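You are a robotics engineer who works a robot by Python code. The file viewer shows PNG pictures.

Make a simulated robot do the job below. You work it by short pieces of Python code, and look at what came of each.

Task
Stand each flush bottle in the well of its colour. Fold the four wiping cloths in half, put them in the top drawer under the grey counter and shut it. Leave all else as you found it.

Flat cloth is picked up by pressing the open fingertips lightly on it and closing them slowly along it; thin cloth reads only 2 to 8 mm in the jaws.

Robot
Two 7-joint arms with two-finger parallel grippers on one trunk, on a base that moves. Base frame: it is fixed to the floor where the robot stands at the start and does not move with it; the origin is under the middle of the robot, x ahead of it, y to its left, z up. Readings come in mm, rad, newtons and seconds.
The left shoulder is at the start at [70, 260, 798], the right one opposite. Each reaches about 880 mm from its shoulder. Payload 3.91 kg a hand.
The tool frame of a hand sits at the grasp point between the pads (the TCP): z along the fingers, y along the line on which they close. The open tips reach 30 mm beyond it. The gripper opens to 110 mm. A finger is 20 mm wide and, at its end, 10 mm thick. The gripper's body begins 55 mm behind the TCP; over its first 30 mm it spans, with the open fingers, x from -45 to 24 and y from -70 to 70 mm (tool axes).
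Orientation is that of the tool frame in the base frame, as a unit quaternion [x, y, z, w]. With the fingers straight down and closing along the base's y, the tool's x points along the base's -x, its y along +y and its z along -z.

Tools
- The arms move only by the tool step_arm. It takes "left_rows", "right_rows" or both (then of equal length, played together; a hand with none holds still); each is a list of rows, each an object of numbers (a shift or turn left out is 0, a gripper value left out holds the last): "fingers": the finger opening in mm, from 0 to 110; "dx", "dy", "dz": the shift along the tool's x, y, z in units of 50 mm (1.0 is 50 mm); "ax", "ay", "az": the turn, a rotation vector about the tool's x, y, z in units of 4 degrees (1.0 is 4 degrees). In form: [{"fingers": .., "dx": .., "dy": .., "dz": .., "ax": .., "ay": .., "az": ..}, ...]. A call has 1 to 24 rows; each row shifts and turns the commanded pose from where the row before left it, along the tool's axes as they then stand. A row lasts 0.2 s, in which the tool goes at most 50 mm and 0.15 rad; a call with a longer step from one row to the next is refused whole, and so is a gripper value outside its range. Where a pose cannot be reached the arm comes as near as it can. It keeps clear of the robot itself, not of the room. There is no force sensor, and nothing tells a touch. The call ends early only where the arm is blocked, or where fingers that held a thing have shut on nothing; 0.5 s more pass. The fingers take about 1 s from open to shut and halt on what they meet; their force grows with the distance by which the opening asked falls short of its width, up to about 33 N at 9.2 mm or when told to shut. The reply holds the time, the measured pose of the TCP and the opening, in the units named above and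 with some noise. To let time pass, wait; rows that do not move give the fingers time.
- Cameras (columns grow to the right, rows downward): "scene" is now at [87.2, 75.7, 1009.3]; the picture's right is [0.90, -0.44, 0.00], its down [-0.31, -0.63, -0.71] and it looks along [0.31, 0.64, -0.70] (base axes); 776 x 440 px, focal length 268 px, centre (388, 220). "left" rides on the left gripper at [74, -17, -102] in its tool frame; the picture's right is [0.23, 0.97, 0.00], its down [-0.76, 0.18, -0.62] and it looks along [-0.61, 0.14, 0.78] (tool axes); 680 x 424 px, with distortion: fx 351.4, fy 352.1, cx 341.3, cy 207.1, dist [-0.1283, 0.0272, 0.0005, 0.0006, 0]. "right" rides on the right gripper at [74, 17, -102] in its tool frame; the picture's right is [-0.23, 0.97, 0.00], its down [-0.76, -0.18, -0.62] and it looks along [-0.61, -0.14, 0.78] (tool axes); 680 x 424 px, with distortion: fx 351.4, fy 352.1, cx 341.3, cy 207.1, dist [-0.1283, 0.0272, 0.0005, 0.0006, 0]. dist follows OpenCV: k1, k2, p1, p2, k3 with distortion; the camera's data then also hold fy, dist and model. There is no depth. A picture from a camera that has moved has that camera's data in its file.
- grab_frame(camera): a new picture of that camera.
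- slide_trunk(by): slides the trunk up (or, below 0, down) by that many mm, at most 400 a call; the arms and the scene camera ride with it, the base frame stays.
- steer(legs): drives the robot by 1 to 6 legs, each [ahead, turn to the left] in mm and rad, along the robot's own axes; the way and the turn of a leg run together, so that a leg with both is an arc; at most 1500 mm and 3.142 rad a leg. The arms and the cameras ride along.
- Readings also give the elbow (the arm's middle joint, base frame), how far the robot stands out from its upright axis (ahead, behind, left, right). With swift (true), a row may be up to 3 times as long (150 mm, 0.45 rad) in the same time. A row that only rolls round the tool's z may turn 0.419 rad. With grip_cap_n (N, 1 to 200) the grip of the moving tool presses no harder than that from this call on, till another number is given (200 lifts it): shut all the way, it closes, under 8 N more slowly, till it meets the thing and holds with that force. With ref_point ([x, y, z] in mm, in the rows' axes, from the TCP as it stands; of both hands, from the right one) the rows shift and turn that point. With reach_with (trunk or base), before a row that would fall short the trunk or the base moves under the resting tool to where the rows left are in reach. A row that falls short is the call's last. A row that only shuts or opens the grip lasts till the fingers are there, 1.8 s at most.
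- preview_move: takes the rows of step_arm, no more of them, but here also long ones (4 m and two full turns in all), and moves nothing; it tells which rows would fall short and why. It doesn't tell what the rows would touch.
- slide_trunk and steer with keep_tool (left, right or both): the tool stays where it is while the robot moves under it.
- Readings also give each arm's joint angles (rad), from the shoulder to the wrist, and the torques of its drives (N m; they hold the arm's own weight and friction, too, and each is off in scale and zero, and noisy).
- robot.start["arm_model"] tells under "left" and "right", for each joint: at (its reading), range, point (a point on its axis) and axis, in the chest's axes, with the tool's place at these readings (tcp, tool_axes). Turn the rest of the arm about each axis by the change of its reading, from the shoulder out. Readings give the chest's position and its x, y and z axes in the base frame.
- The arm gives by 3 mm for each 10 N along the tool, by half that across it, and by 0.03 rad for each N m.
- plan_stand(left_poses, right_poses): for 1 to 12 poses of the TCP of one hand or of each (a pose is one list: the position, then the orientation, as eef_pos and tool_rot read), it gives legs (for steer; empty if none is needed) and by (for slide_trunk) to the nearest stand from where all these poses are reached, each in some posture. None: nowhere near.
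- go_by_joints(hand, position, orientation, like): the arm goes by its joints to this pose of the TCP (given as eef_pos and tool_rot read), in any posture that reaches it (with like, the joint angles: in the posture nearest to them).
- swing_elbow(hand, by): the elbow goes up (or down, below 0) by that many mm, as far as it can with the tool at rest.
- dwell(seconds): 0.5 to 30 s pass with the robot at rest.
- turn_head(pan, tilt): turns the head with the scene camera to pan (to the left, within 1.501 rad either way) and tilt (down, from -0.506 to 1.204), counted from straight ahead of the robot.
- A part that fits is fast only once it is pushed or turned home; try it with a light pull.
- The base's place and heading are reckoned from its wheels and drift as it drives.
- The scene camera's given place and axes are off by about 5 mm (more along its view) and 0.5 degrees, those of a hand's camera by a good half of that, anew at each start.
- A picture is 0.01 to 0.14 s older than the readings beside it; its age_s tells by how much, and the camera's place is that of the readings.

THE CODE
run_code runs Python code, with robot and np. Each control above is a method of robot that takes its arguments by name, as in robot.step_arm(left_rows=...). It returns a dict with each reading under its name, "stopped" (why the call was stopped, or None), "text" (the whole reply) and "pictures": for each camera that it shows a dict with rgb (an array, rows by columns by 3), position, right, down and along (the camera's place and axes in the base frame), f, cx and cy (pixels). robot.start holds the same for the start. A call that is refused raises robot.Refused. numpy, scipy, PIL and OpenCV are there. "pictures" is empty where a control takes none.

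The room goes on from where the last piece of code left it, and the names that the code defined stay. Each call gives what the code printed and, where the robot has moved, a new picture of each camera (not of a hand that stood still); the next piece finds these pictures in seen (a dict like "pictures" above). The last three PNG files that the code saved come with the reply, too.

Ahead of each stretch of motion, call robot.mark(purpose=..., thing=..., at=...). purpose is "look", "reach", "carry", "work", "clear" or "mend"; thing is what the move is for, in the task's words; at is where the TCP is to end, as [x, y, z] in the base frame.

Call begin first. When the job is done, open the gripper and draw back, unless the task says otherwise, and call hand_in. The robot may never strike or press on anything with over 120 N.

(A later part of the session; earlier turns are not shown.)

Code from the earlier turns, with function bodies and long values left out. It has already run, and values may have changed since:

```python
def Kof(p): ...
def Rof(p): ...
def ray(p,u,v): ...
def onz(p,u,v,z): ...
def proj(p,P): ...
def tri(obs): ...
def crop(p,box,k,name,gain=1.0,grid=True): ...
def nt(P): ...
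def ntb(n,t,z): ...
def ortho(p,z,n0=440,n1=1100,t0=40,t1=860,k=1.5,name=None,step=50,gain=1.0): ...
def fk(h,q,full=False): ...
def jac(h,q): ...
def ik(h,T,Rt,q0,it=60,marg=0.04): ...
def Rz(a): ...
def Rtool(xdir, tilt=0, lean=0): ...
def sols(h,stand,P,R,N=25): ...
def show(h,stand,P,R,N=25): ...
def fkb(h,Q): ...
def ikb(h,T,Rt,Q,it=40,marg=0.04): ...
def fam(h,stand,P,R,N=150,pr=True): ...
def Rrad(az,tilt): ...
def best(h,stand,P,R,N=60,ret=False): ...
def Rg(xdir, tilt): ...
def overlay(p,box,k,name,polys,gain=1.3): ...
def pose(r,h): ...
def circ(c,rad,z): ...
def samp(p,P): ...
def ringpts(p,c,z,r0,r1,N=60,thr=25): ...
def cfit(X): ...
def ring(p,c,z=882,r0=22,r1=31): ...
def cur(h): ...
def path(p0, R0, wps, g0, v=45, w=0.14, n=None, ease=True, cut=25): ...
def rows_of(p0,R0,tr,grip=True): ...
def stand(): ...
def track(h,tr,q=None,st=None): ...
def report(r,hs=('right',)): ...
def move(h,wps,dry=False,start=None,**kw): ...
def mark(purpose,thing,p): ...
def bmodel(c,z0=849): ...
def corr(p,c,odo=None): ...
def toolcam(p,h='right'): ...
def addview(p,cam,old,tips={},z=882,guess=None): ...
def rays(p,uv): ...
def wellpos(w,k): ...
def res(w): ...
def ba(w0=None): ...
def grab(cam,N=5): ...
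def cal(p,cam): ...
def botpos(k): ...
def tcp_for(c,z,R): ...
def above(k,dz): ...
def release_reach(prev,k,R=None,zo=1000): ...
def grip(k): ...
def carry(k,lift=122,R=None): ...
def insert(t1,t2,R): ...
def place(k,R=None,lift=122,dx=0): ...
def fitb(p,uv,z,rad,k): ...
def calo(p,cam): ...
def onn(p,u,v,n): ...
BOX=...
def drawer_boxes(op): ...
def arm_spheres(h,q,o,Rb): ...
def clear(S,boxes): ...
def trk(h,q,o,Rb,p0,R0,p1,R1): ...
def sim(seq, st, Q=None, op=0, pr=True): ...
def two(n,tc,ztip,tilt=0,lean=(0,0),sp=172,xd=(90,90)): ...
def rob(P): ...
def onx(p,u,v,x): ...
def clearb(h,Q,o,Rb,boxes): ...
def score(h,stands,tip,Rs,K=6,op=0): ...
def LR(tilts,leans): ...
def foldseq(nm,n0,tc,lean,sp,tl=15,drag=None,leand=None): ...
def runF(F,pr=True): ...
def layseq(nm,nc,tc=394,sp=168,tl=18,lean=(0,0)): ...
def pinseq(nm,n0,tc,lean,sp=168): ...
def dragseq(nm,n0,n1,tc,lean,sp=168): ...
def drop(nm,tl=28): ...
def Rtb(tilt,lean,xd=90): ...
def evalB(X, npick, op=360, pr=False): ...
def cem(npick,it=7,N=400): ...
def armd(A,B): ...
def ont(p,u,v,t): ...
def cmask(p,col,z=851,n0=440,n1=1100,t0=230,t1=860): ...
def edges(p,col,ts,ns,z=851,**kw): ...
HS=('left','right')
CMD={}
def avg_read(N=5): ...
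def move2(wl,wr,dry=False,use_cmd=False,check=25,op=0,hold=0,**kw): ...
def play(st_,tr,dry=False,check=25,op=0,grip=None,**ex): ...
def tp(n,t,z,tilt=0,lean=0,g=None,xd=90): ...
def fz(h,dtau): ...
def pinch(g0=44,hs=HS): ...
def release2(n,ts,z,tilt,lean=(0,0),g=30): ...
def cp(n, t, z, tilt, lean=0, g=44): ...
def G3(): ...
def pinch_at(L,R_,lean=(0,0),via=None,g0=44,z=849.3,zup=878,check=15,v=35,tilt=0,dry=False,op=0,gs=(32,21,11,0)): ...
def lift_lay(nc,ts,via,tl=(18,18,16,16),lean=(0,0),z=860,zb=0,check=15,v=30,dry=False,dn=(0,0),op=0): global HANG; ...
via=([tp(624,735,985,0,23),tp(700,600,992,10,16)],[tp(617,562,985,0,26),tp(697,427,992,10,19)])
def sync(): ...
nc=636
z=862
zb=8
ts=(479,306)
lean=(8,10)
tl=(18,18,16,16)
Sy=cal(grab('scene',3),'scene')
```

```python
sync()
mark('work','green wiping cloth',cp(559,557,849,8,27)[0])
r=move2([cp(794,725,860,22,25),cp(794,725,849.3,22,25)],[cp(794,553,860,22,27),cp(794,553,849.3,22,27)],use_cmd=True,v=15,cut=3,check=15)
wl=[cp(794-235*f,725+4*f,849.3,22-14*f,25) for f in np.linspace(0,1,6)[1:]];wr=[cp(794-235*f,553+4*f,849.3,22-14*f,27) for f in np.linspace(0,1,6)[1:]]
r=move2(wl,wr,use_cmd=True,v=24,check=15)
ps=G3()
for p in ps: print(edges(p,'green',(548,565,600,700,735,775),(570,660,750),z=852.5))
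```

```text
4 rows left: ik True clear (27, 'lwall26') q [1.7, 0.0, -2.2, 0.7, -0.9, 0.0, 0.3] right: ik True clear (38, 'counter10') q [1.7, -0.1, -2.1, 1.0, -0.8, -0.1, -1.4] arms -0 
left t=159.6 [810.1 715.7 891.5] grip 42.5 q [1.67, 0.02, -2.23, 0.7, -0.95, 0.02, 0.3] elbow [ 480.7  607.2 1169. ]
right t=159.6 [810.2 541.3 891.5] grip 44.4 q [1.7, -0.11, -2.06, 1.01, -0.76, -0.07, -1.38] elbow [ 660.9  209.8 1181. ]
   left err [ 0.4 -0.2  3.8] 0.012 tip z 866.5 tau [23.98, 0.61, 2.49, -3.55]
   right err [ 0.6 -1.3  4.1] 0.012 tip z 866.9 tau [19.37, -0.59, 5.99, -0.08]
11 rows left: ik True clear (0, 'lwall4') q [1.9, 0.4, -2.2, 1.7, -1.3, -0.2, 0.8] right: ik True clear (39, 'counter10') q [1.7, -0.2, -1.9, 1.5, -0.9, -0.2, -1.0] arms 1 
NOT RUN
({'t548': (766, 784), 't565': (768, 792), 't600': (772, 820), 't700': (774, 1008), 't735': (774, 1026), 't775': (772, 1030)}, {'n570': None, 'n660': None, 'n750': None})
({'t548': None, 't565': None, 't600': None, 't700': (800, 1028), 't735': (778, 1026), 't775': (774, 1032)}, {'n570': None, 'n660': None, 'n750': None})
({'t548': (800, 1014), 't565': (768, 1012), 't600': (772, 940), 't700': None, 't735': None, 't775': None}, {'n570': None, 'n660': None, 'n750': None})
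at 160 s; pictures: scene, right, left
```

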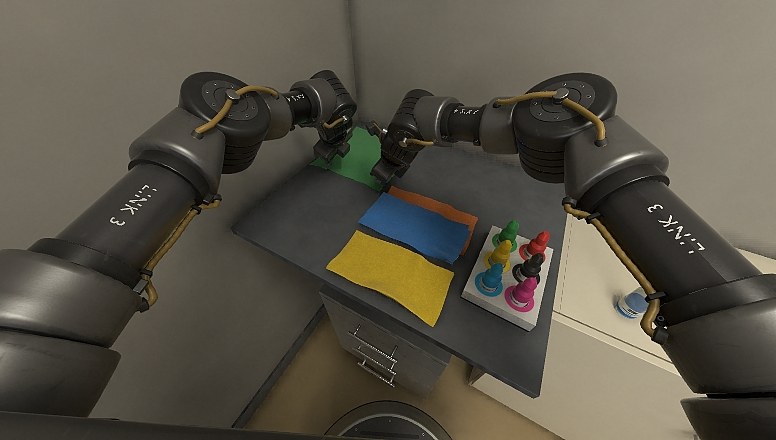

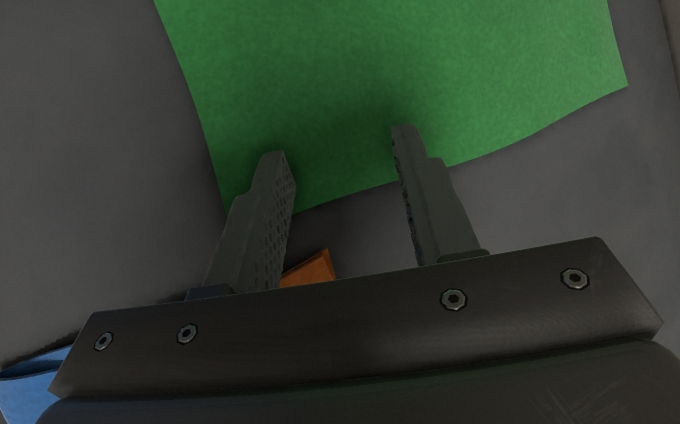

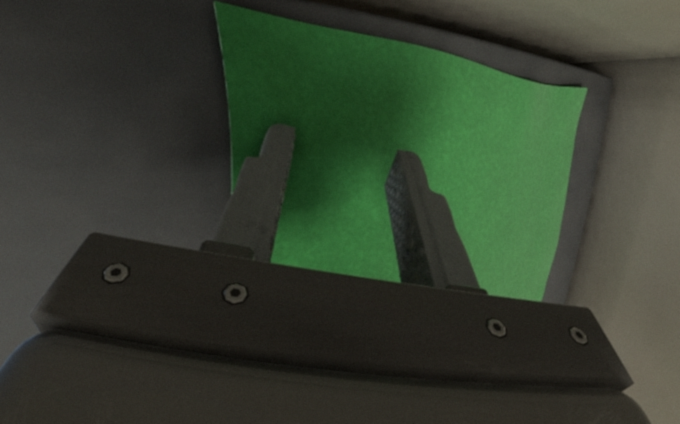

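```python
o,Rb=stand();stn=(o[0],o[1],np.degrees(np.arctan2(Rb[1,0],Rb[0,0])),o[2])
def P2(a,b): return (a[0],a[1]),(b[0],b[1])
for d,ncr,tl in[(195,600,6),(180,610,8)]:
    nm=897-d
    seq=[('drag',*P2(cp(794-d,729,849.3,4,25),cp(794-d,557,849.3,4,27))),('over',*P2(tp(nm+4,734,880,0,25),tp(nm-4,562,880,0,27))),('pinch',*P2(tp(nm+4,734,853,0,25),tp(nm-4,562,853,0,27))),
    ('plant',*P2(tp(ncr+154,734,978,12,25),tp(ncr+154,562,978,12,27))),('lay',*P2(tp(ncr+14,734,864,tl,25),tp(ncr+14,562,864,tl,27))),('off',*P2(tp(ncr+10,734,905,tl,25),tp(ncr+10,562,905,tl,27)))]
    sim(seq,stn);print()
```

```text
drag           l ok  [1.8,0.3,-2.1,1.5,-1.3,-0.1,0.7]       27 lwall26     | r ok  [1.7,-0.1,-1.9,1.4,-0.9,-0.1,-1.1]     43 counter10   | arms 8
over           l ok  [1.8,0.0,-2.2,0.8,-1.3,0.2,0.3]        28 lwall26     | r ok  [1.7,-0.1,-1.9,1.2,-0.8,0.2,-1.3]      69 counter10   | arms 7
pinch          l ok  [1.7,0.0,-2.2,0.8,-1.3,0.1,0.3]        29 lwall26     | r ok  [1.7,-0.1,-1.9,1.2,-0.8,0.2,-1.4]      57 counter10   | arms 7
plant          l ok  [1.9,0.1,-2.2,0.9,-1.3,0.1,0.3]        25 lwall26     | r ok  [1.9,-0.1,-1.9,1.1,-0.9,0.2,-1.3]      85 counter10   | arms 4
lay            l ok  [1.8,0.4,-2.1,1.6,-1.3,-0.2,0.7]       17 lwall4      | r ok  [1.7,-0.1,-1.9,1.5,-0.9,-0.1,-1.1]     61 counter10   | arms 7
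off            l ok  [1.9,0.4,-2.1,1.6,-1.4,-0.1,0.7]       16 lwall4      | r ok  [1.8,-0.1,-1.8,1.5,-0.9,-0.1,-1.0]     82 counter10   | arms 7

drag           l ok  [1.8,0.3,-2.2,1.4,-1.3,-0.1,0.6]       27 lwall26     | r ok  [1.7,-0.1,-1.9,1.4,-0.8,-0.1,-1.2]     43 counter10   | arms 8
over           l ok  [1.7,-0.0,-2.3,0.6,-1.3,0.2,0.2]       28 lwall26     | r ok  [1.7,-0.1,-1.9,1.1,-0.8,0.2,-1.4]      69 counter10   | arms 7
pinch          l ok  [1.7,-0.0,-2.3,0.6,-1.3,0.2,0.3]       29 lwall26     | r ok  [1.7,-0.1,-1.9,1.1,-0.8,0.2,-1.4]      57 counter10   | arms 7
plant          l ok  [1.9,0.0,-2.2,0.8,-1.3,0.2,0.3]        25 lwall26     | r ok  [1.9,-0.1,-1.9,1.1,-0.9,0.2,-1.3]      85 counter10   | arms 4
lay            l ok  [1.8,0.4,-2.1,1.6,-1.3,-0.2,0.7]       15 lwall4      | r ok  [1.7,-0.1,-1.9,1.5,-0.9,-0.2,-1.1]     59 counter10   | arms 6
off            l ok  [1.9,0.4,-2.1,1.6,-1.4,-0.1,0.7]       14 lwall4      | r ok  [1.8,-0.1,-1.8,1.5,-0.9,-0.1,-1.0]     79 counter10   | arms 6
at 160 s; pictures: none, as the robot has not moved
```

```python
mark('work','green wiping cloth',cp(599,557,849,4,27)[0])
wl=[cp(794-195*f,725+4*f,849.3,22-18*f,25) for f in np.linspace(0,1,6)[1:]];wr=[cp(794-195*f,553+4*f,849.3,22-18*f,27) for f in np.linspace(0,1,6)[1:]]
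r=move2(wl,wr,use_cmd=True,v=24,check=15)
ps=G3()
for p in ps: print(edges(p,'green',(548,565,600,700,735,775),(610,700,790),z=852.5))
```

```text
9 rows left: ik True clear (27, 'lwall26') q [1.8, 0.3, -2.2, 1.5, -1.3, -0.1, 0.7] right: ik True clear (39, 'counter10') q [1.7, -0.1, -1.9, 1.4, -0.9, -0.1, -1.1] arms 1 
left t=161.9 [629.9 722.  884.9] grip 43.7 q [1.81, 0.33, -2.13, 1.46, -1.32, -0.13, 0.65] elbow [ 415.2  703.  1219. ]
right t=161.9 [630.5 547.6 884.7] grip 43.7 q [1.71, -0.1, -1.91, 1.43, -0.83, -0.09, -1.12] elbow [ 661.5  208.6 1191. ]
   left err [ 4.1 -0.7  3.3] 0.019 tip z 857.9 tau [17.84, 1.47, 2.35, -1.02]
   right err [ 4.6 -2.   3.3] 0.015 tip z 858.2 tau [16.39, -3.94, 7.37, 1.82]
({'t548': (576, 614), 't565': (578, 604), 't600': (582, 628), 't700': (586, 794), 't735': (586, 798), 't775': (584, 838)}, {'n610': (542, 788), 'n700': (616, 730), 'n790': (686, 780)})
({'t548': None, 't565': None, 't600': None, 't700': (610, 838), 't735': (588, 836), 't775': (584, 840)}, {'n610': (682, 788), 'n700': (708, 786), 'n790': (668, 778)})
({'t548': (610, 790), 't565': (578, 792), 't600': (584, 782), 't700': None, 't735': None, 't775': None}, {'n610': (542, 638), 'n700': (532, 614), 'n790': (542, 598)})
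at 162 s; pictures: scene, right, left
```

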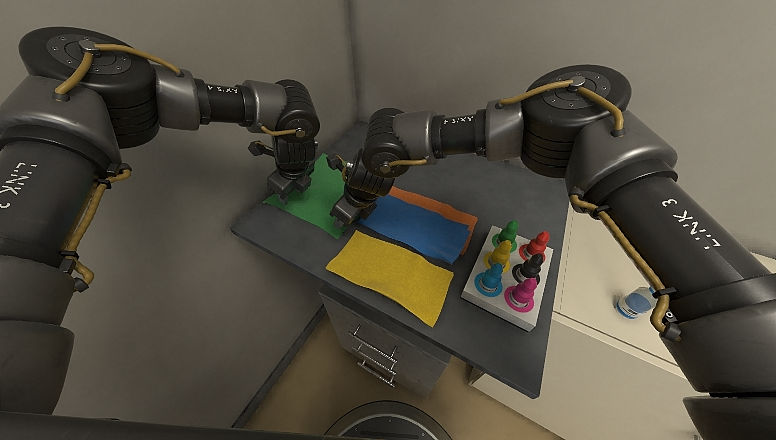

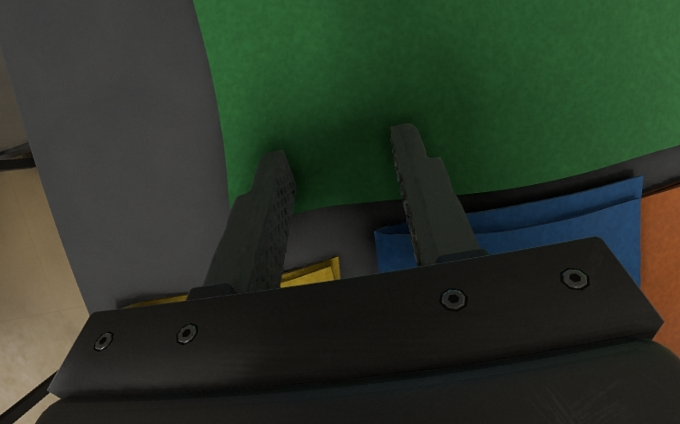

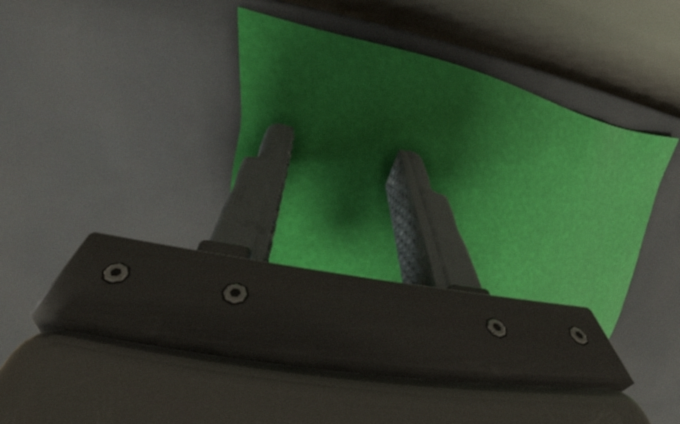

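```python
mark('reach','green wiping cloth',tp(700,563,853,0,27)[0])
r=pinch_at((710,736),(699.5,563),lean=(25,27),via=([cp(599,729,872,4,25)],[cp(599,557,872,4,27)]),gs=(33,22,11,0))
```

```text
5 rows left: ik True clear (27, 'lwall26') q [1.7, 0.0, -2.2, 0.8, -1.3, 0.2, 0.3] right: ik True clear (65, 'counter14') q [1.7, -0.1, -1.9, 1.2, -0.8, 0.2, -1.3] arms 7 
left t=163.6 [710.3 723.2 887.2] grip 44.8 q [1.73, 0.01, -2.31, 0.8, -1.29, 0.21, 0.35] elbow [ 480.3  606.3 1188. ]
right t=163.6 [699.2 548.5 886.9] grip 45.1 q [1.69, -0.07, -1.94, 1.17, -0.79, 0.17, -1.34] elbow [ 668.   199.9 1183. ]
   left err [ 0.3 -0.1 -0.1] 0.006 tip z 860.1 tau [27.83, 1.64, 2.63, -4.81]
   right err [-0.3 -0.8 -0.2] 0.002 tip z 860.1 tau [23.2, 0.37, 8.23, -2.05]
6 rows left: ik True clear (27, 'lwall26') q [1.7, 0.0, -2.3, 0.8, -1.3, 0.2, 0.4] right: ik True clear (58, 'counter14') q [1.7, -0.1, -1.9, 1.2, -0.8, 0.2, -1.3] arms 7 
left t=171.5 [709.6 723.5 883.2] grip 3.3 q [1.72, 0.01, -2.32, 0.78, -1.29, 0.21, 0.35] elbow [ 481.5  603.7 1183. ]
right t=171.5 [698.4 548.6 883.2] grip 3.7 q [1.68, -0.07, -1.94, 1.18, -0.78, 0.16, -1.34] elbow [ 668.9  199.5 1179. ]
   left err [-0.4  0.2  2.9] 0.010 tip z 856.1 tau [24.5, 0.74, 2.63, -4.29]
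   right err [-1.1 -0.7  3.1] 0.006 tip z 856.5 tau [20.26, 0.05, 6.11, -1.32]
at 172 s; pictures: scene, right, left
```

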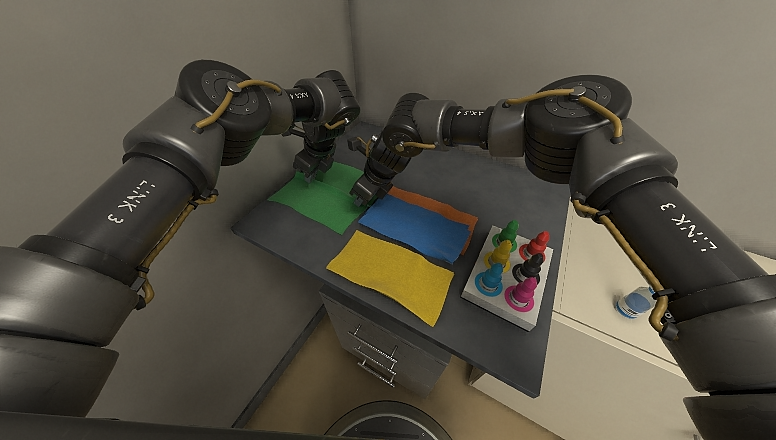

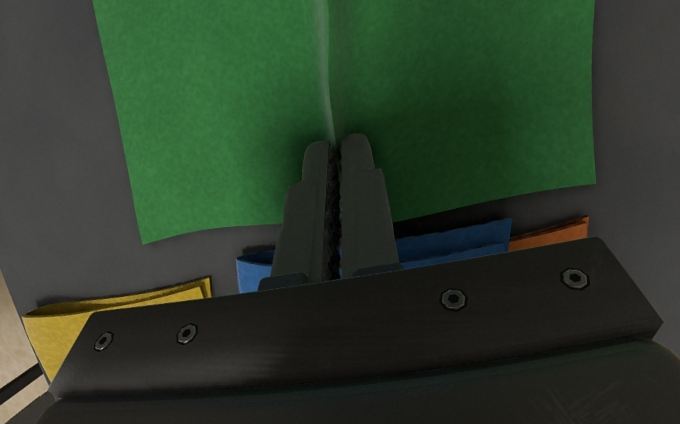

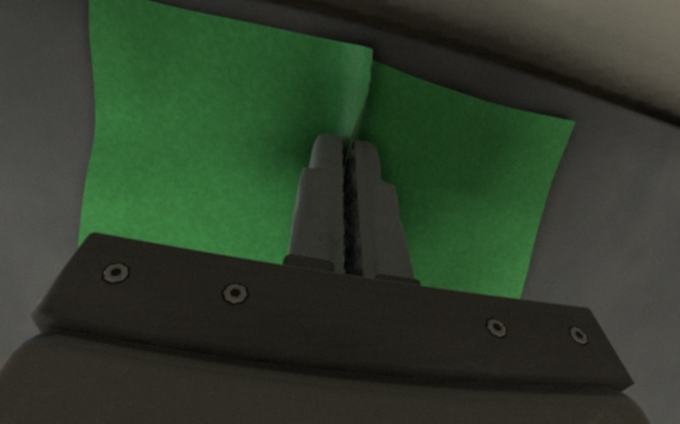

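```python
mark('work','green wiping cloth',tp(632,563,864,6,27)[0])
r=lift_lay(618,(735,562),([tp(710,736,905,3,25)],[tp(699.5,563,905,3,27)]),tl=(15,12,8,5),lean=(25,27),z=864,v=24,dn=(2,-2))
```

```text
8 rows left: ik True clear (23, 'lwall26') q [1.9, 0.1, -2.2, 0.8, -1.2, 0.2, 0.3] right: ik True clear (68, 'counter10') q [1.9, -0.1, -1.9, 1.1, -0.9, 0.1, -1.3] arms 5 
left t=173.6 [ 765.8  722.6 1004.7] grip 3.3 q [1.91, 0.08, -2.2, 0.86, -1.21, 0.14, 0.3] elbow [ 459.4  619.1 1258. ]
right t=173.6 [ 762.2  548.4 1004.2] grip 3.3 q [1.9, -0.09, -1.94, 1.12, -0.92, 0.13, -1.31] elbow [ 649.9  200.  1261. ]
   left err [-0.4 -0.2 -0.6] 0.008 tip z 978.5 tau [27.76, 1.77, 3.59, -4.92]
   right err [-0.1 -0.5 -0.6] 0.005 tip z 978.4 tau [23.1, 2.16, 7.68, -2.65]
grips 3.3 3.3
10 rows left: ik True clear (24, 'lwall26') q [1.8, 0.3, -2.2, 1.5, -1.3, -0.1, 0.7] right: ik True clear (63, 'counter10') q [1.7, -0.1, -1.9, 1.4, -0.9, -0.1, -1.1] arms 5 
left t=177.3 [631.7 722.9 890.2] grip 3.3 q [1.83, 0.32, -2.16, 1.47, -1.3, -0.1, 0.66] elbow [ 415.5  700.8 1228. ]
right t=177.3 [627.4 547.8 890.3] grip 3.7 q [1.72, -0.1, -1.89, 1.44, -0.87, -0.1, -1.11] elbow [ 660.   210.2 1194. ]
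   left err [ 0.3  0.5 -0.9] 0.010 tip z 863.2 tau [24.11, 0.35, 5.13, -3.54]
   right err [ 0.  -0.6 -0.3] 0.007 tip z 863.7 tau [21.86, 1.32, 9.44, -1.14]
at 177 s; pictures: scene, right, left
```

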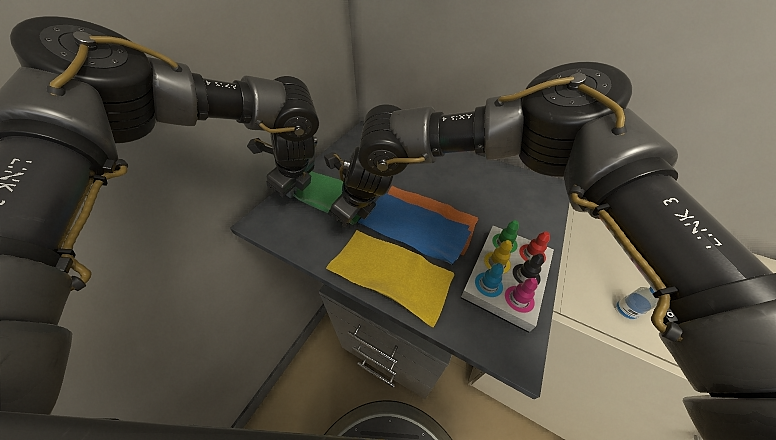

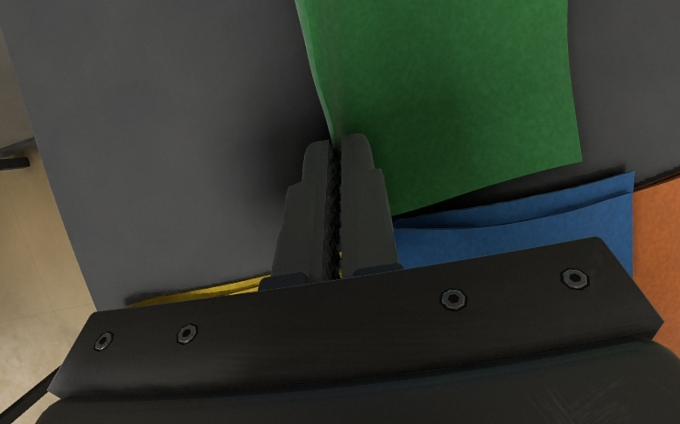

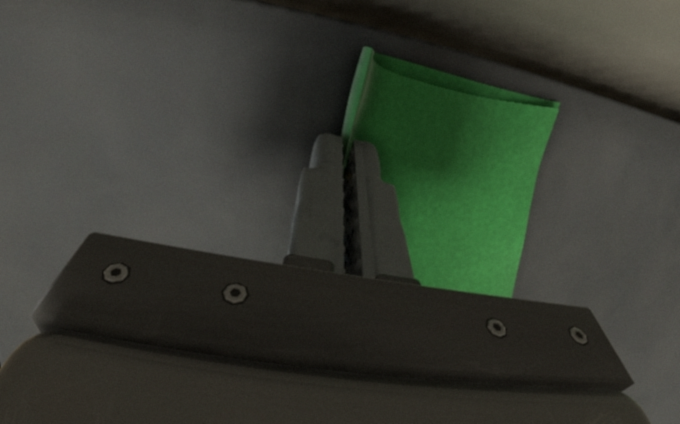

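```python
BOX.pop('pole',None)
ql=np.array([2.0,0.1,-2.15,1.7,-1.0,0.35,1.15]);qr=np.array([2.0,0.1,-2.05,1.9,-1.0,0.25,-0.9])
import itertools
cands=[(n,t,hd,zc,0,tp_,tl_,5,10,npl,415) for n in(20,50,80) for t in(130,160,190) for hd in(20,25,30) for zc in(1100,1150,1200) for tp_,tl_ in((5,0),(12,8),(20,15)) for npl in(400,425)]
X=np.array(cands,float);s_=evalB(X,505,op=350)
best_={}
for x,v in zip(cands,s_):
    k=x[:3]
    if k not in best_ or v>best_[k][0]: best_[k]=(v,x[3:])
for k,v in best_.items(): print(k,round(v[0],2),v[1])
```

```text
(20, 130, 20) 0.67 (1100, 0, 5, 0, 5, 10, 400, 415)
(20, 130, 25) 0.92 (1100, 0, 5, 0, 5, 10, 400, 415)
(20, 130, 30) 1.02 (1100, 0, 12, 8, 5, 10, 425, 415)
(20, 160, 20) 0.86 (1100, 0, 5, 0, 5, 10, 400, 415)
(20, 160, 25) 0.9 (1100, 0, 12, 8, 5, 10, 425, 415)
(20, 160, 30) 0.83 (1150, 0, 12, 8, 5, 10, 425, 415)
(20, 190, 20) 0.84 (1150, 0, 5, 0, 5, 10, 400, 415)
(20, 190, 25) 0.79 (1150, 0, 12, 8, 5, 10, 425, 415)
(20, 190, 30) 0.81 (1150, 0, 12, 8, 5, 10, 425, 415)
(50, 130, 20) 0.55 (1150, 0, 5, 0, 5, 10, 400, 415)
(50, 130, 25) 0.59 (1100, 0, 5, 0, 5, 10, 400, 415)
(50, 130, 30) 0.74 (1150, 0, 5, 0, 5, 10, 400, 415)
(50, 160, 20) 0.55 (1150, 0, 5, 0, 5, 10, 400, 415)
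(50, 160, 25) 0.74 (1150, 0, 5, 0, 5, 10, 400, 415)
(50, 160, 30) 0.74 (1150, 0, 5, 0, 5, 10, 400, 415)
(50, 190, 20) 0.66 (1150, 0, 5, 0, 5, 10, 400, 415)
(50, 190, 25) 0.63 (1150, 0, 5, 0, 5, 10, 400, 415)
(50, 190, 30) 0.64 (1150, 0, 12, 8, 5, 10, 425, 415)
(80, 130, 20) 0.28 (1200, 0, 5, 0, 5, 10, 425, 415)
(80, 130, 25) 0.55 (1200, 0, 5, 0, 5, 10, 400, 415)
(80, 130, 30) 0.55 (1150, 0, 5, 0, 5, 10, 400, 415)
(80, 160, 20) 0.55 (1200, 0, 5, 0, 5, 10, 400, 415)
(80, 160, 25) 0.55 (1150, 0, 5, 0, 5, 10, 400, 415)
(80, 160, 30) 0.55 (1200, 0, 5, 0, 5, 10, 400, 415)
(80, 190, 20) 0.55 (1200, 0, 5, 0, 5, 10, 400, 415)
(80, 190, 25) 0.55 (1200, 0, 5, 0, 5, 10, 400, 415)
(80, 190, 30) 0.46 (1200, 0, 5, 0, 5, 10, 400, 415)
at 177 s; pictures: none, as the robot has not moved
```

```python
def hp(n,tilt,t=412,z=520.5,back=0,g=None,lean=0):
    R=Rtool(90,tilt,lean);return (np.array([n,t,z],float)-(15+back)*R[:,2],R,g)
Qh={'left':ql,'right':qr}
def trip(nm,n0,ts,lean0,npl=405,tc=415,ln=(5,10),tl=(0,5,2),zf=480):
    sp=ts[0]-ts[1];td=(tc+sp/2,tc-sp/2)
    f=lambda n,t,z,ti,le:P2(tp(n,t[0],z,ti,le[0]),tp(n,t[1],z,ti,le[1]))
    return [(nm+' over',*f(n0,ts,900,0,lean0)),(nm+' pinch',*f(n0,ts,853,0,lean0)),(nm+' lift',*f(n0,ts,985,0,lean0)),(nm+' out',*f(380,td,985,tl[0],ln)),(nm+' down',*f(380,td,740,tl[1],ln)),(nm+' plant',*f(npl,td,zf+120,tl[1],ln)),(nm+' lay',*f(npl-130,td,zf+10,tl[2],ln)),(nm+' up',*f(npl-110,td,700,tl[2],ln)),(nm+' up',*f(380,td,920,0,ln))]
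B=(79,149,25.2,1148)
Q1=sim([('park',*P2(tp(560,500,930),tp(560,310,930))),('out',P2(tp(375,470,900,5),tp(0,0,0))[0],None),('down',hp(479,35,back=110)[:2],None),('grip',hp(479,35)[:2],None)],B,Qh)
Q1=sim([('pull',hp(300,30)[:2],None),('pull',hp(130,15)[:2],None),('off',hp(130,15,back=60)[:2],None),('up',tp(260,470,720,0)[:2],None),('up',tp(380,474,920,0)[:2],None)],B,Q1,op=0)
for a in [('y',503,(474,306),(0,0)),('b',644,(485,317),(0,0)),('o',684,(474,306),(0,0)),('g',626,(735,562),(25,27))]:
    print();Q1=sim(trip(*a),B,Q1,op=350)
```

```text
park           l ok  [2.0,0.1,-2.2,1.5,-1.0,0.5,0.9]       137 counter12   | r ok  [2.1,0.1,-2.1,1.7,-1.0,0.4,-1.1]       54 bottles14   | arms 51
out            l ok  [2.1,0.4,-2.1,2.3,-1.0,0.0,1.4]        78 lwall4      |                                                               arms 97
down           l ok  [1.2,0.3,-2.4,1.9,-0.0,-1.1,0.5]       36 counter20   |                                                               arms 235
grip           l ok  [1.0,0.2,-2.4,1.4,-0.0,-0.8,0.5]       27 unit14      |                                                               arms 233
pull           l ok  [0.9,0.4,-2.5,1.8,0.5,-1.1,0.1]        58 unit20      |                                                               arms 339
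pull           l ok  [0.7,0.6,-2.5,2.0,0.6,-1.1,-0.2]       69 lwall4      |                                                               arms 396
off            l ok  [0.5,0.6,-2.5,2.2,1.3,-1.2,-1.0]       63 lwall4      |                                                               arms 396
up             l ok  [1.6,0.4,-2.4,2.4,-1.0,-0.5,1.4]       39 lwall4      |                                                               arms 177
up             l ok  [2.1,0.4,-2.1,2.3,-1.0,0.2,1.4]        65 lwall4      |                                                               arms 79

y over         l ok  [2.0,0.2,-2.2,1.8,-1.0,0.4,1.1]        93 lwall4      | r ok  [2.0,0.1,-2.0,1.9,-1.0,0.3,-0.9]       51 bottles14   | arms 31
y pinch        l ok  [1.9,0.2,-2.2,1.7,-1.0,0.3,1.1]        87 counter18   | r ok  [1.9,0.0,-2.1,1.9,-1.0,0.2,-0.9]       42 bottles14   | arms 31
y lift         l ok  [2.2,0.2,-2.1,1.7,-1.1,0.5,1.1]       120 counter18   | r ok  [2.2,0.1,-1.9,1.9,-1.1,0.5,-0.9]       45 bottles14   | arms 31
y out          l ok  [2.3,0.4,-2.1,2.2,-1.1,0.4,1.3]        92 lwall4      | r ok  [2.2,-0.0,-1.7,2.2,-1.0,0.3,-0.4]     127 bottles14   | arms 35
y down         l ok  [1.7,0.3,-2.3,2.1,-1.0,-0.3,1.3]       30 counter20   | r ok  [1.7,-0.2,-2.2,2.0,-0.9,-0.4,-0.5]     30 counter14   | arms 34
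y plant        l ok  [1.4,0.2,-2.4,1.7,-0.8,-0.4,1.0]       21 counter7    | r ok  [1.4,-0.2,-2.4,1.7,-0.7,-0.5,-0.9]     19 counter7    | arms 34
y lay          l ok  [1.1,0.3,-2.5,1.7,-0.6,-0.6,0.9]       13 dfront10    | r ok  [1.0,-0.4,-2.5,1.4,-0.7,-0.5,-0.9]     13 dfront10    | arms 34
y up           l ok  [1.6,0.3,-2.4,2.3,-1.0,-0.5,1.4]       28 dfront10    | r ok  [1.5,-0.4,-2.1,2.0,-1.1,-0.5,-0.4]     24 dfront10    | arms 34
y up           l ok  [2.2,0.4,-2.1,2.3,-1.1,0.2,1.3]        71 lwall4      | r ok  [1.9,-0.0,-1.7,2.2,-1.2,0.1,-0.5]      76 counter14   | arms 35

b over         l ok  [1.9,-0.2,-2.4,0.9,-1.0,0.8,0.7]      100 lwall4      | r ok  [1.9,0.1,-2.0,1.4,-1.2,0.4,-1.4]       59 bottles12   | arms 13
b pinch        l ok  [1.8,-0.2,-2.4,0.9,-1.0,0.7,0.7]       87 counter16   | r ok  [1.8,0.1,-2.1,1.4,-1.2,0.3,-1.4]       51 bottles12   | arms 16
b lift         l ok  [2.0,-0.2,-2.4,0.9,-1.1,0.9,0.7]      120 counter16   | r ok  [2.0,0.1,-2.0,1.3,-1.3,0.5,-1.5]       53 bottles12   | arms 4
b out          l ok  [2.2,0.4,-2.0,2.2,-1.2,0.4,1.3]        78 lwall4      | r ok  [2.0,0.0,-1.6,2.2,-1.2,0.2,-0.5]      121 bottles14   | arms 35
b down         l ok  [1.7,0.4,-2.2,2.1,-1.1,-0.3,1.3]       30 counter20   | r ok  [1.6,-0.2,-2.0,2.0,-1.1,-0.4,-0.5]     30 counter14   | arms 34
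b plant        l ok  [1.4,0.3,-2.3,1.7,-0.9,-0.4,0.9]       19 counter7    | r ok  [1.3,-0.1,-2.2,1.7,-0.9,-0.5,-1.0]      7 bottles4    | arms 34
b lay          l ok  [1.1,0.4,-2.4,1.7,-0.6,-0.6,0.8]       13 dfront10    | r ok  [0.9,-0.3,-2.4,1.4,-0.7,-0.6,-1.0]      2 counter4    | arms 34
b up           l ok  [1.5,0.4,-2.3,2.3,-1.1,-0.5,1.4]       28 dfront10    | r ok  [1.3,-0.3,-2.0,2.0,-1.3,-0.5,-0.4]     15 counter4    | arms 34
b up           l ok  [2.1,0.4,-2.0,2.3,-1.2,0.2,1.3]        58 lwall4      | r ok  [1.8,-0.0,-1.5,2.2,-1.4,0.0,-0.5]      72 bottles4    | arms 35

o over         l BAD [1.9,-0.2,-2.5,0.9,-0.7,0.9,0.9]       87 lwall4      | r ok  [1.8,0.1,-1.9,1.2,-1.4,0.3,-1.7]       49 bottles10   | arms 12
o pinch        l BAD [1.6,-0.4,-2.5,0.2,-1.3,1.0,0.3]       86 counter16   | r ok  [1.7,0.1,-1.9,1.2,-1.3,0.2,-1.7]       40 bottles10   | arms 6
o lift         l BAD [2.0,-0.3,-2.5,0.7,-1.0,1.1,0.7]      119 counter16   | r ok  [2.0,0.1,-1.9,1.1,-1.4,0.5,-1.7]       43 bottles10   | arms -6
o out          l ok  [2.2,0.4,-1.9,2.2,-1.3,0.4,1.3]        73 lwall4      | r ok  [1.9,-0.0,-1.5,2.2,-1.4,0.2,-0.5]     119 bottles14   | arms 35
o down         l ok  [1.6,0.4,-2.1,2.1,-1.1,-0.4,1.2]       30 counter20   | r ok  [1.5,-0.1,-1.9,2.0,-1.3,-0.4,-0.6]     30 counter14   | arms 34
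o plant        l ok  [1.3,0.3,-2.2,1.7,-0.9,-0.4,0.9]       19 counter7    | r ok  [1.2,-0.1,-2.1,1.6,-1.0,-0.6,-1.0]    -11 bottles4    | arms 34
o lay          l ok  [1.1,0.4,-2.4,1.7,-0.7,-0.6,0.8]       13 dfront10    | r ok  [0.9,-0.2,-2.3,1.4,-0.8,-0.7,-1.1]    -13 counter4    | arms 34
o up           l ok  [1.5,0.4,-2.2,2.3,-1.1,-0.5,1.3]       28 dfront10    | r ok  [1.2,-0.3,-1.9,2.0,-1.4,-0.6,-0.5]     -4 counter4    | arms 34
o up           l ok  [2.1,0.4,-2.0,2.3,-1.2,0.2,1.3]        53 lwall4      | r ok  [1.7,-0.0,-1.5,2.2,-1.4,0.0,-0.5]      47 bottles4    | arms 35

g over         l BAD [1.7,-0.1,-2.5,0.4,-1.3,0.5,0.1]       29 lwall26     | r ok  [1.6,-0.3,-1.7,0.6,-1.0,0.3,-1.7]     104 counter10   | arms 1
g pinch        l BAD [1.6,-0.1,-2.5,0.3,-1.2,0.5,0.1]       29 lwall26     | r ok  [1.6,-0.3,-1.8,0.6,-1.0,0.2,-1.7]      57 counter10   | arms 2
g lift         l BAD [1.8,-0.1,-2.5,0.4,-1.4,0.6,0.0]       29 lwall26     | r ok  [1.8,-0.3,-1.7,0.6,-1.1,0.4,-1.7]      90 counter10   | arms -5
g out          l ok  [2.1,0.5,-1.8,2.2,-1.4,0.4,1.3]        53 lwall28     | r ok  [1.9,-0.0,-1.4,2.2,-1.4,0.2,-0.5]     161 bottles14   | arms 39
g down         l ok  [1.6,0.4,-2.0,2.1,-1.2,-0.4,1.2]       30 counter20   | r ok  [1.4,-0.1,-1.9,2.0,-1.4,-0.5,-0.6]     30 counter14   | arms 38
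g plant        l ok  [1.3,0.4,-2.1,1.7,-1.0,-0.5,0.9]       18 counter7    | r ok  [1.2,-0.0,-2.0,1.6,-1.0,-0.6,-1.1]    -20 bottles4    | arms 38
g lay          l ok  [1.0,0.4,-2.3,1.7,-0.7,-0.7,0.7]       13 dfront10    | r ok  [0.8,-0.2,-2.2,1.4,-0.8,-0.7,-1.2]    -22 counter4    | arms 38
g up           l ok  [1.4,0.5,-2.1,2.3,-1.2,-0.5,1.3]       28 dfront10    | r ok  [1.2,-0.3,-1.9,2.0,-1.4,-0.6,-0.5]    -15 counter4    | arms 38
g up           l ok  [2.0,0.4,-1.9,2.2,-1.3,0.2,1.3]        43 lwall4      | r ok  [1.7,-0.0,-1.5,2.2,-1.4,0.0,-0.5]      47 bottles4    | arms 39
at 177 s; pictures: none, as the robot has not moved
```

```python
mark('clear','green wiping cloth',(600,320,970))
release2(632,(735,562),864,5,lean=(25,27))
r=move2([tp(632,733,915,5,25,g=34),tp(620,620,945,3,14,g=34),tp(590,505,945,0,0,g=34)],[tp(628,560,915,5,27,g=34),tp(620,445,945,3,15,g=34),tp(600,320,945,0,0,g=34)],use_cmd=True,v=42,cut=20,check=15)
assert r is not None
mark('reach','top drawer',(443,436,975))
r=robot.steer(legs=[[-162,0]]);report(r,HS);o,Rb=stand();print(o,np.degrees(np.arctan2(Rb[1,0],Rb[0,0])));sync()
ps=G3();ortho(ps[0],855,440,900,220,830,2.4,'a.png',20)
```

```text
4 rows left: ik True clear (27, 'lwall26') q [1.8, 0.3, -2.2, 1.5, -1.3, -0.1, 0.7] right: ik True clear (64, 'counter10') q [1.7, -0.1, -1.9, 1.4, -0.9, -0.1, -1.1] arms 8 
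left t=178.3 [628.3 723.  892.9] grip 30.3 q [1.84, 0.33, -2.16, 1.49, -1.3, -0.1, 0.67] elbow [ 412.1  703.1 1230. ]
right t=178.3 [627.3 547.8 893. ] grip 29.6 q [1.72, -0.1, -1.88, 1.44, -0.88, -0.1, -1.11] elbow [ 659.6  209.2 1196. ]
   left err [ 1.   0.6 -1.2] 0.008 tip z 865.9 tau [24.54, -0.2, 5.28, -3.56]
   right err [-0.  -0.6 -0.6] 0.007 tip z 866.4 tau [21.91, 0.95, 9.19, -1.5]
8 rows left: ik True clear (28, 'lwall26') q [1.9, 0.3, -1.8, 1.8, -1.4, 0.3, 1.1] right: ik True clear (86, 'counter10') q [2.0, 0.2, -1.8, 2.0, -1.3, 0.3, -0.9] arms 9 
left t=180.4 [589.8 505.4 973.6] grip 34.4 q [2.04, 0.23, -1.98, 1.81, -1.18, 0.37, 1.12] elbow [ 414.8  657.5 1307. ]
right t=180.4 [600.2 318.9 974. ] grip 33.7 q [2.01, 0.19, -1.82, 2.02, -1.24, 0.31, -0.86] elbow [ 683.4  100.8 1300. ]
   left err [-0.2  0.4 -1.4] 0.011 tip z 943.6 tau [20.78, 1.82, 6.0, -3.19]
   right err [ 0.2 -1.1 -1. ] 0.008 tip z 944.0 tau [18.83, 0.22, 8.07, -1.86]
left t=182.2 [444.9 437.2 973.9] grip 34.4 q [2.04, 0.23, -1.98, 1.8, -1.18, 0.37, 1.12] elbow [ 271.5  589.9 1306. ]
right t=182.2 [455.4 251.1 974.8] grip 33.7 q [2.0, 0.18, -1.82, 2.01, -1.24, 0.32, -0.87] elbow [ 538.2   34.  1300. ]
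[  33.8  127.7 1147.8] 25.184338532338035
at 182 s; pictures: scene, right, left, a.png
```

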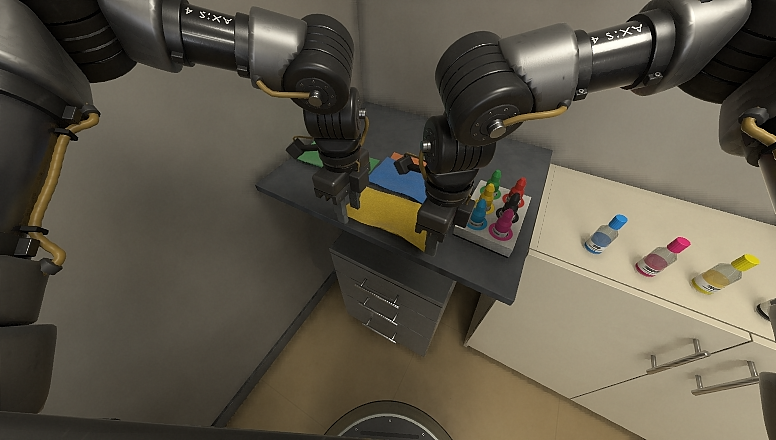

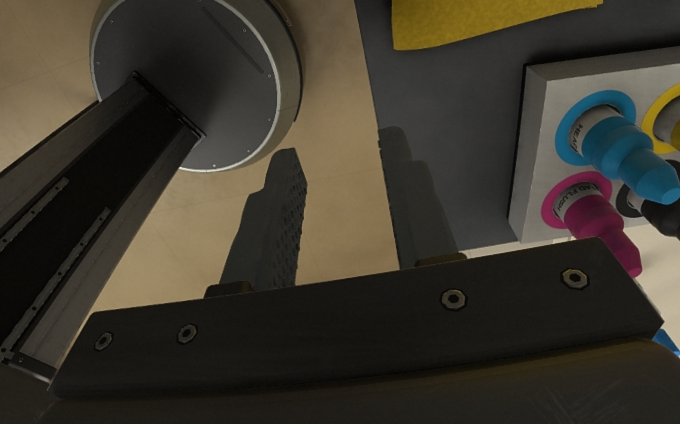

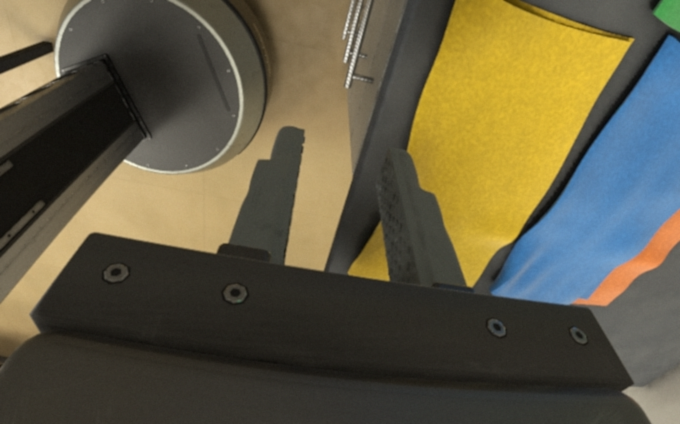

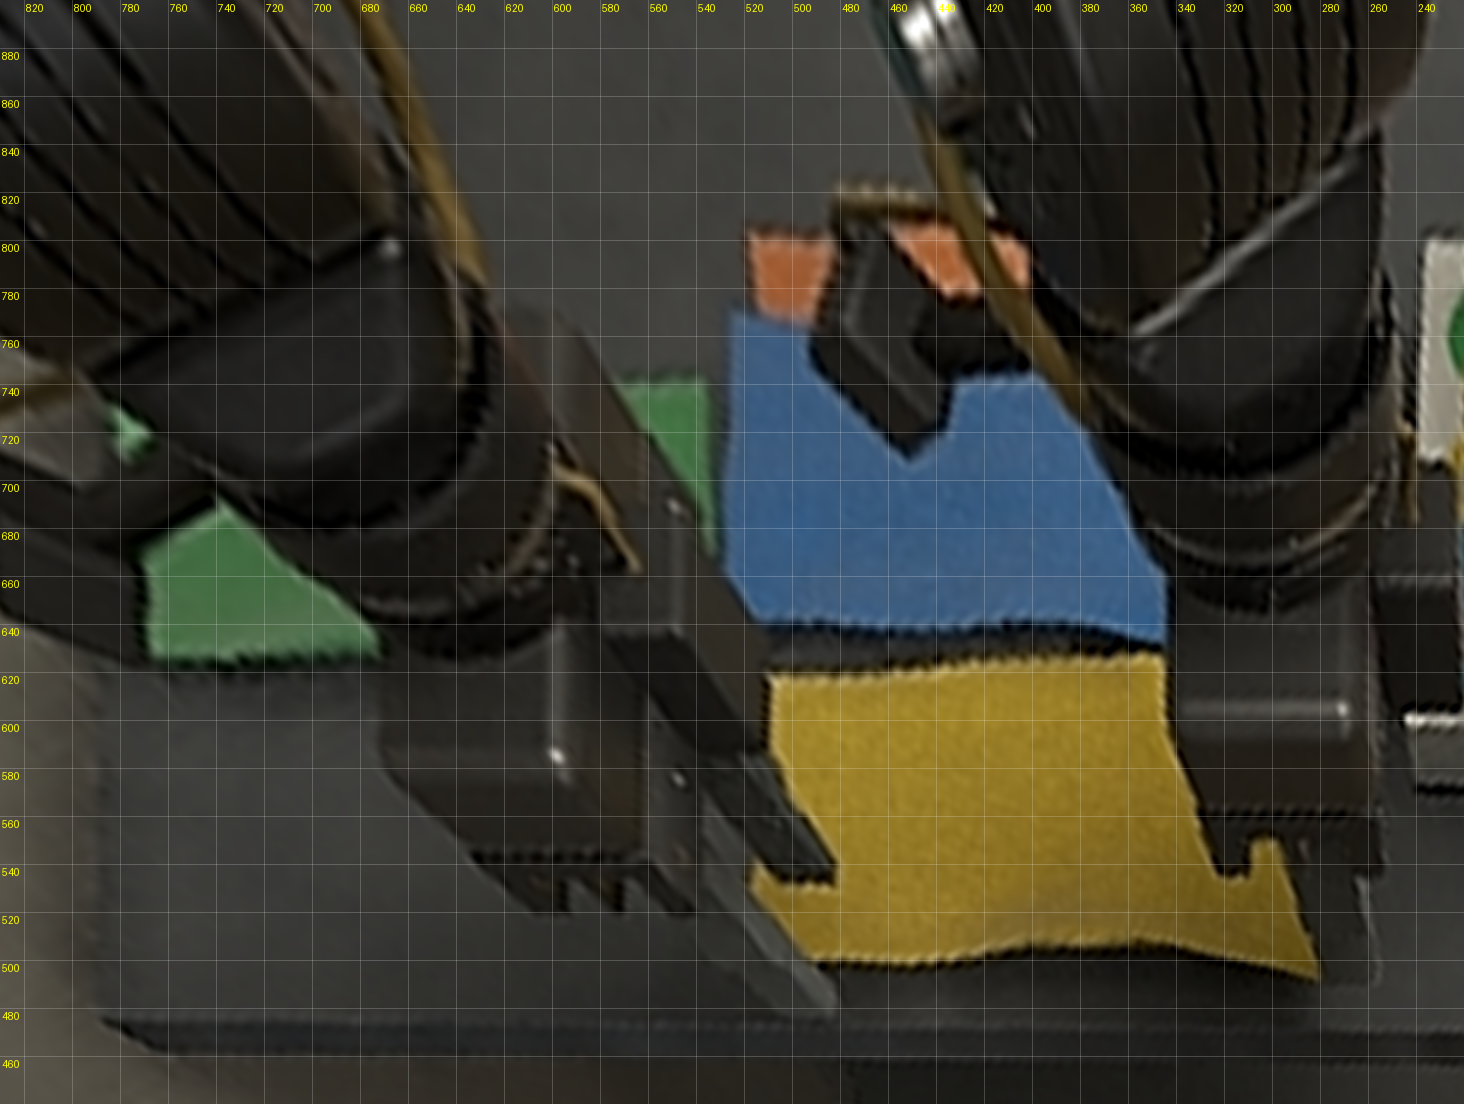

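```python
overlay(ps[0],(325,235,465,365),8,'a.png',[([ntb(479,330,520.5),ntb(479,498,520.5)],(255,0,0)),([ntb(519,205,600),ntb(519,617,600)],(0,255,0)),([ntb(519,207,458),ntb(519,614,458)],(0,255,0))],1.6)
TH=430
mark('reach','top drawer',hp(479,35,TH,back=60)[0])
r=move2([tp(372,455,915,3,0,34),tp(385,450,740,15,0,34),hp(479,35,TH,back=110,g=34),hp(479,35,TH,back=55,g=34)],None,use_cmd=True,v=42,cut=30,check=20)
Lc=cal(grab('left',4),'left');overlay(Lc,(150,0,550,300),3.5,'b.png',[([ntb(479,330,520.5),ntb(479,498,520.5)],(255,0,0))],1.8)
```

```text
13 rows left: ik True clear (40, 'counter20') q [1.1, 0.3, -2.3, 1.5, -0.1, -0.8, 0.4]  
left t=185.3 [439.1 430.3 577.3] grip 34.4 q [1.06, 0.35, -2.18, 1.54, -0.12, -0.77, 0.32] elbow [221.9 620.5 954. ]
   left err [ 0.2  0.3 -0.5] 0.005 tip z 552.6 tau [19.17, 1.23, 4.87, 2.4]
at 185 s; pictures: scene, left, a.png, b.png
```

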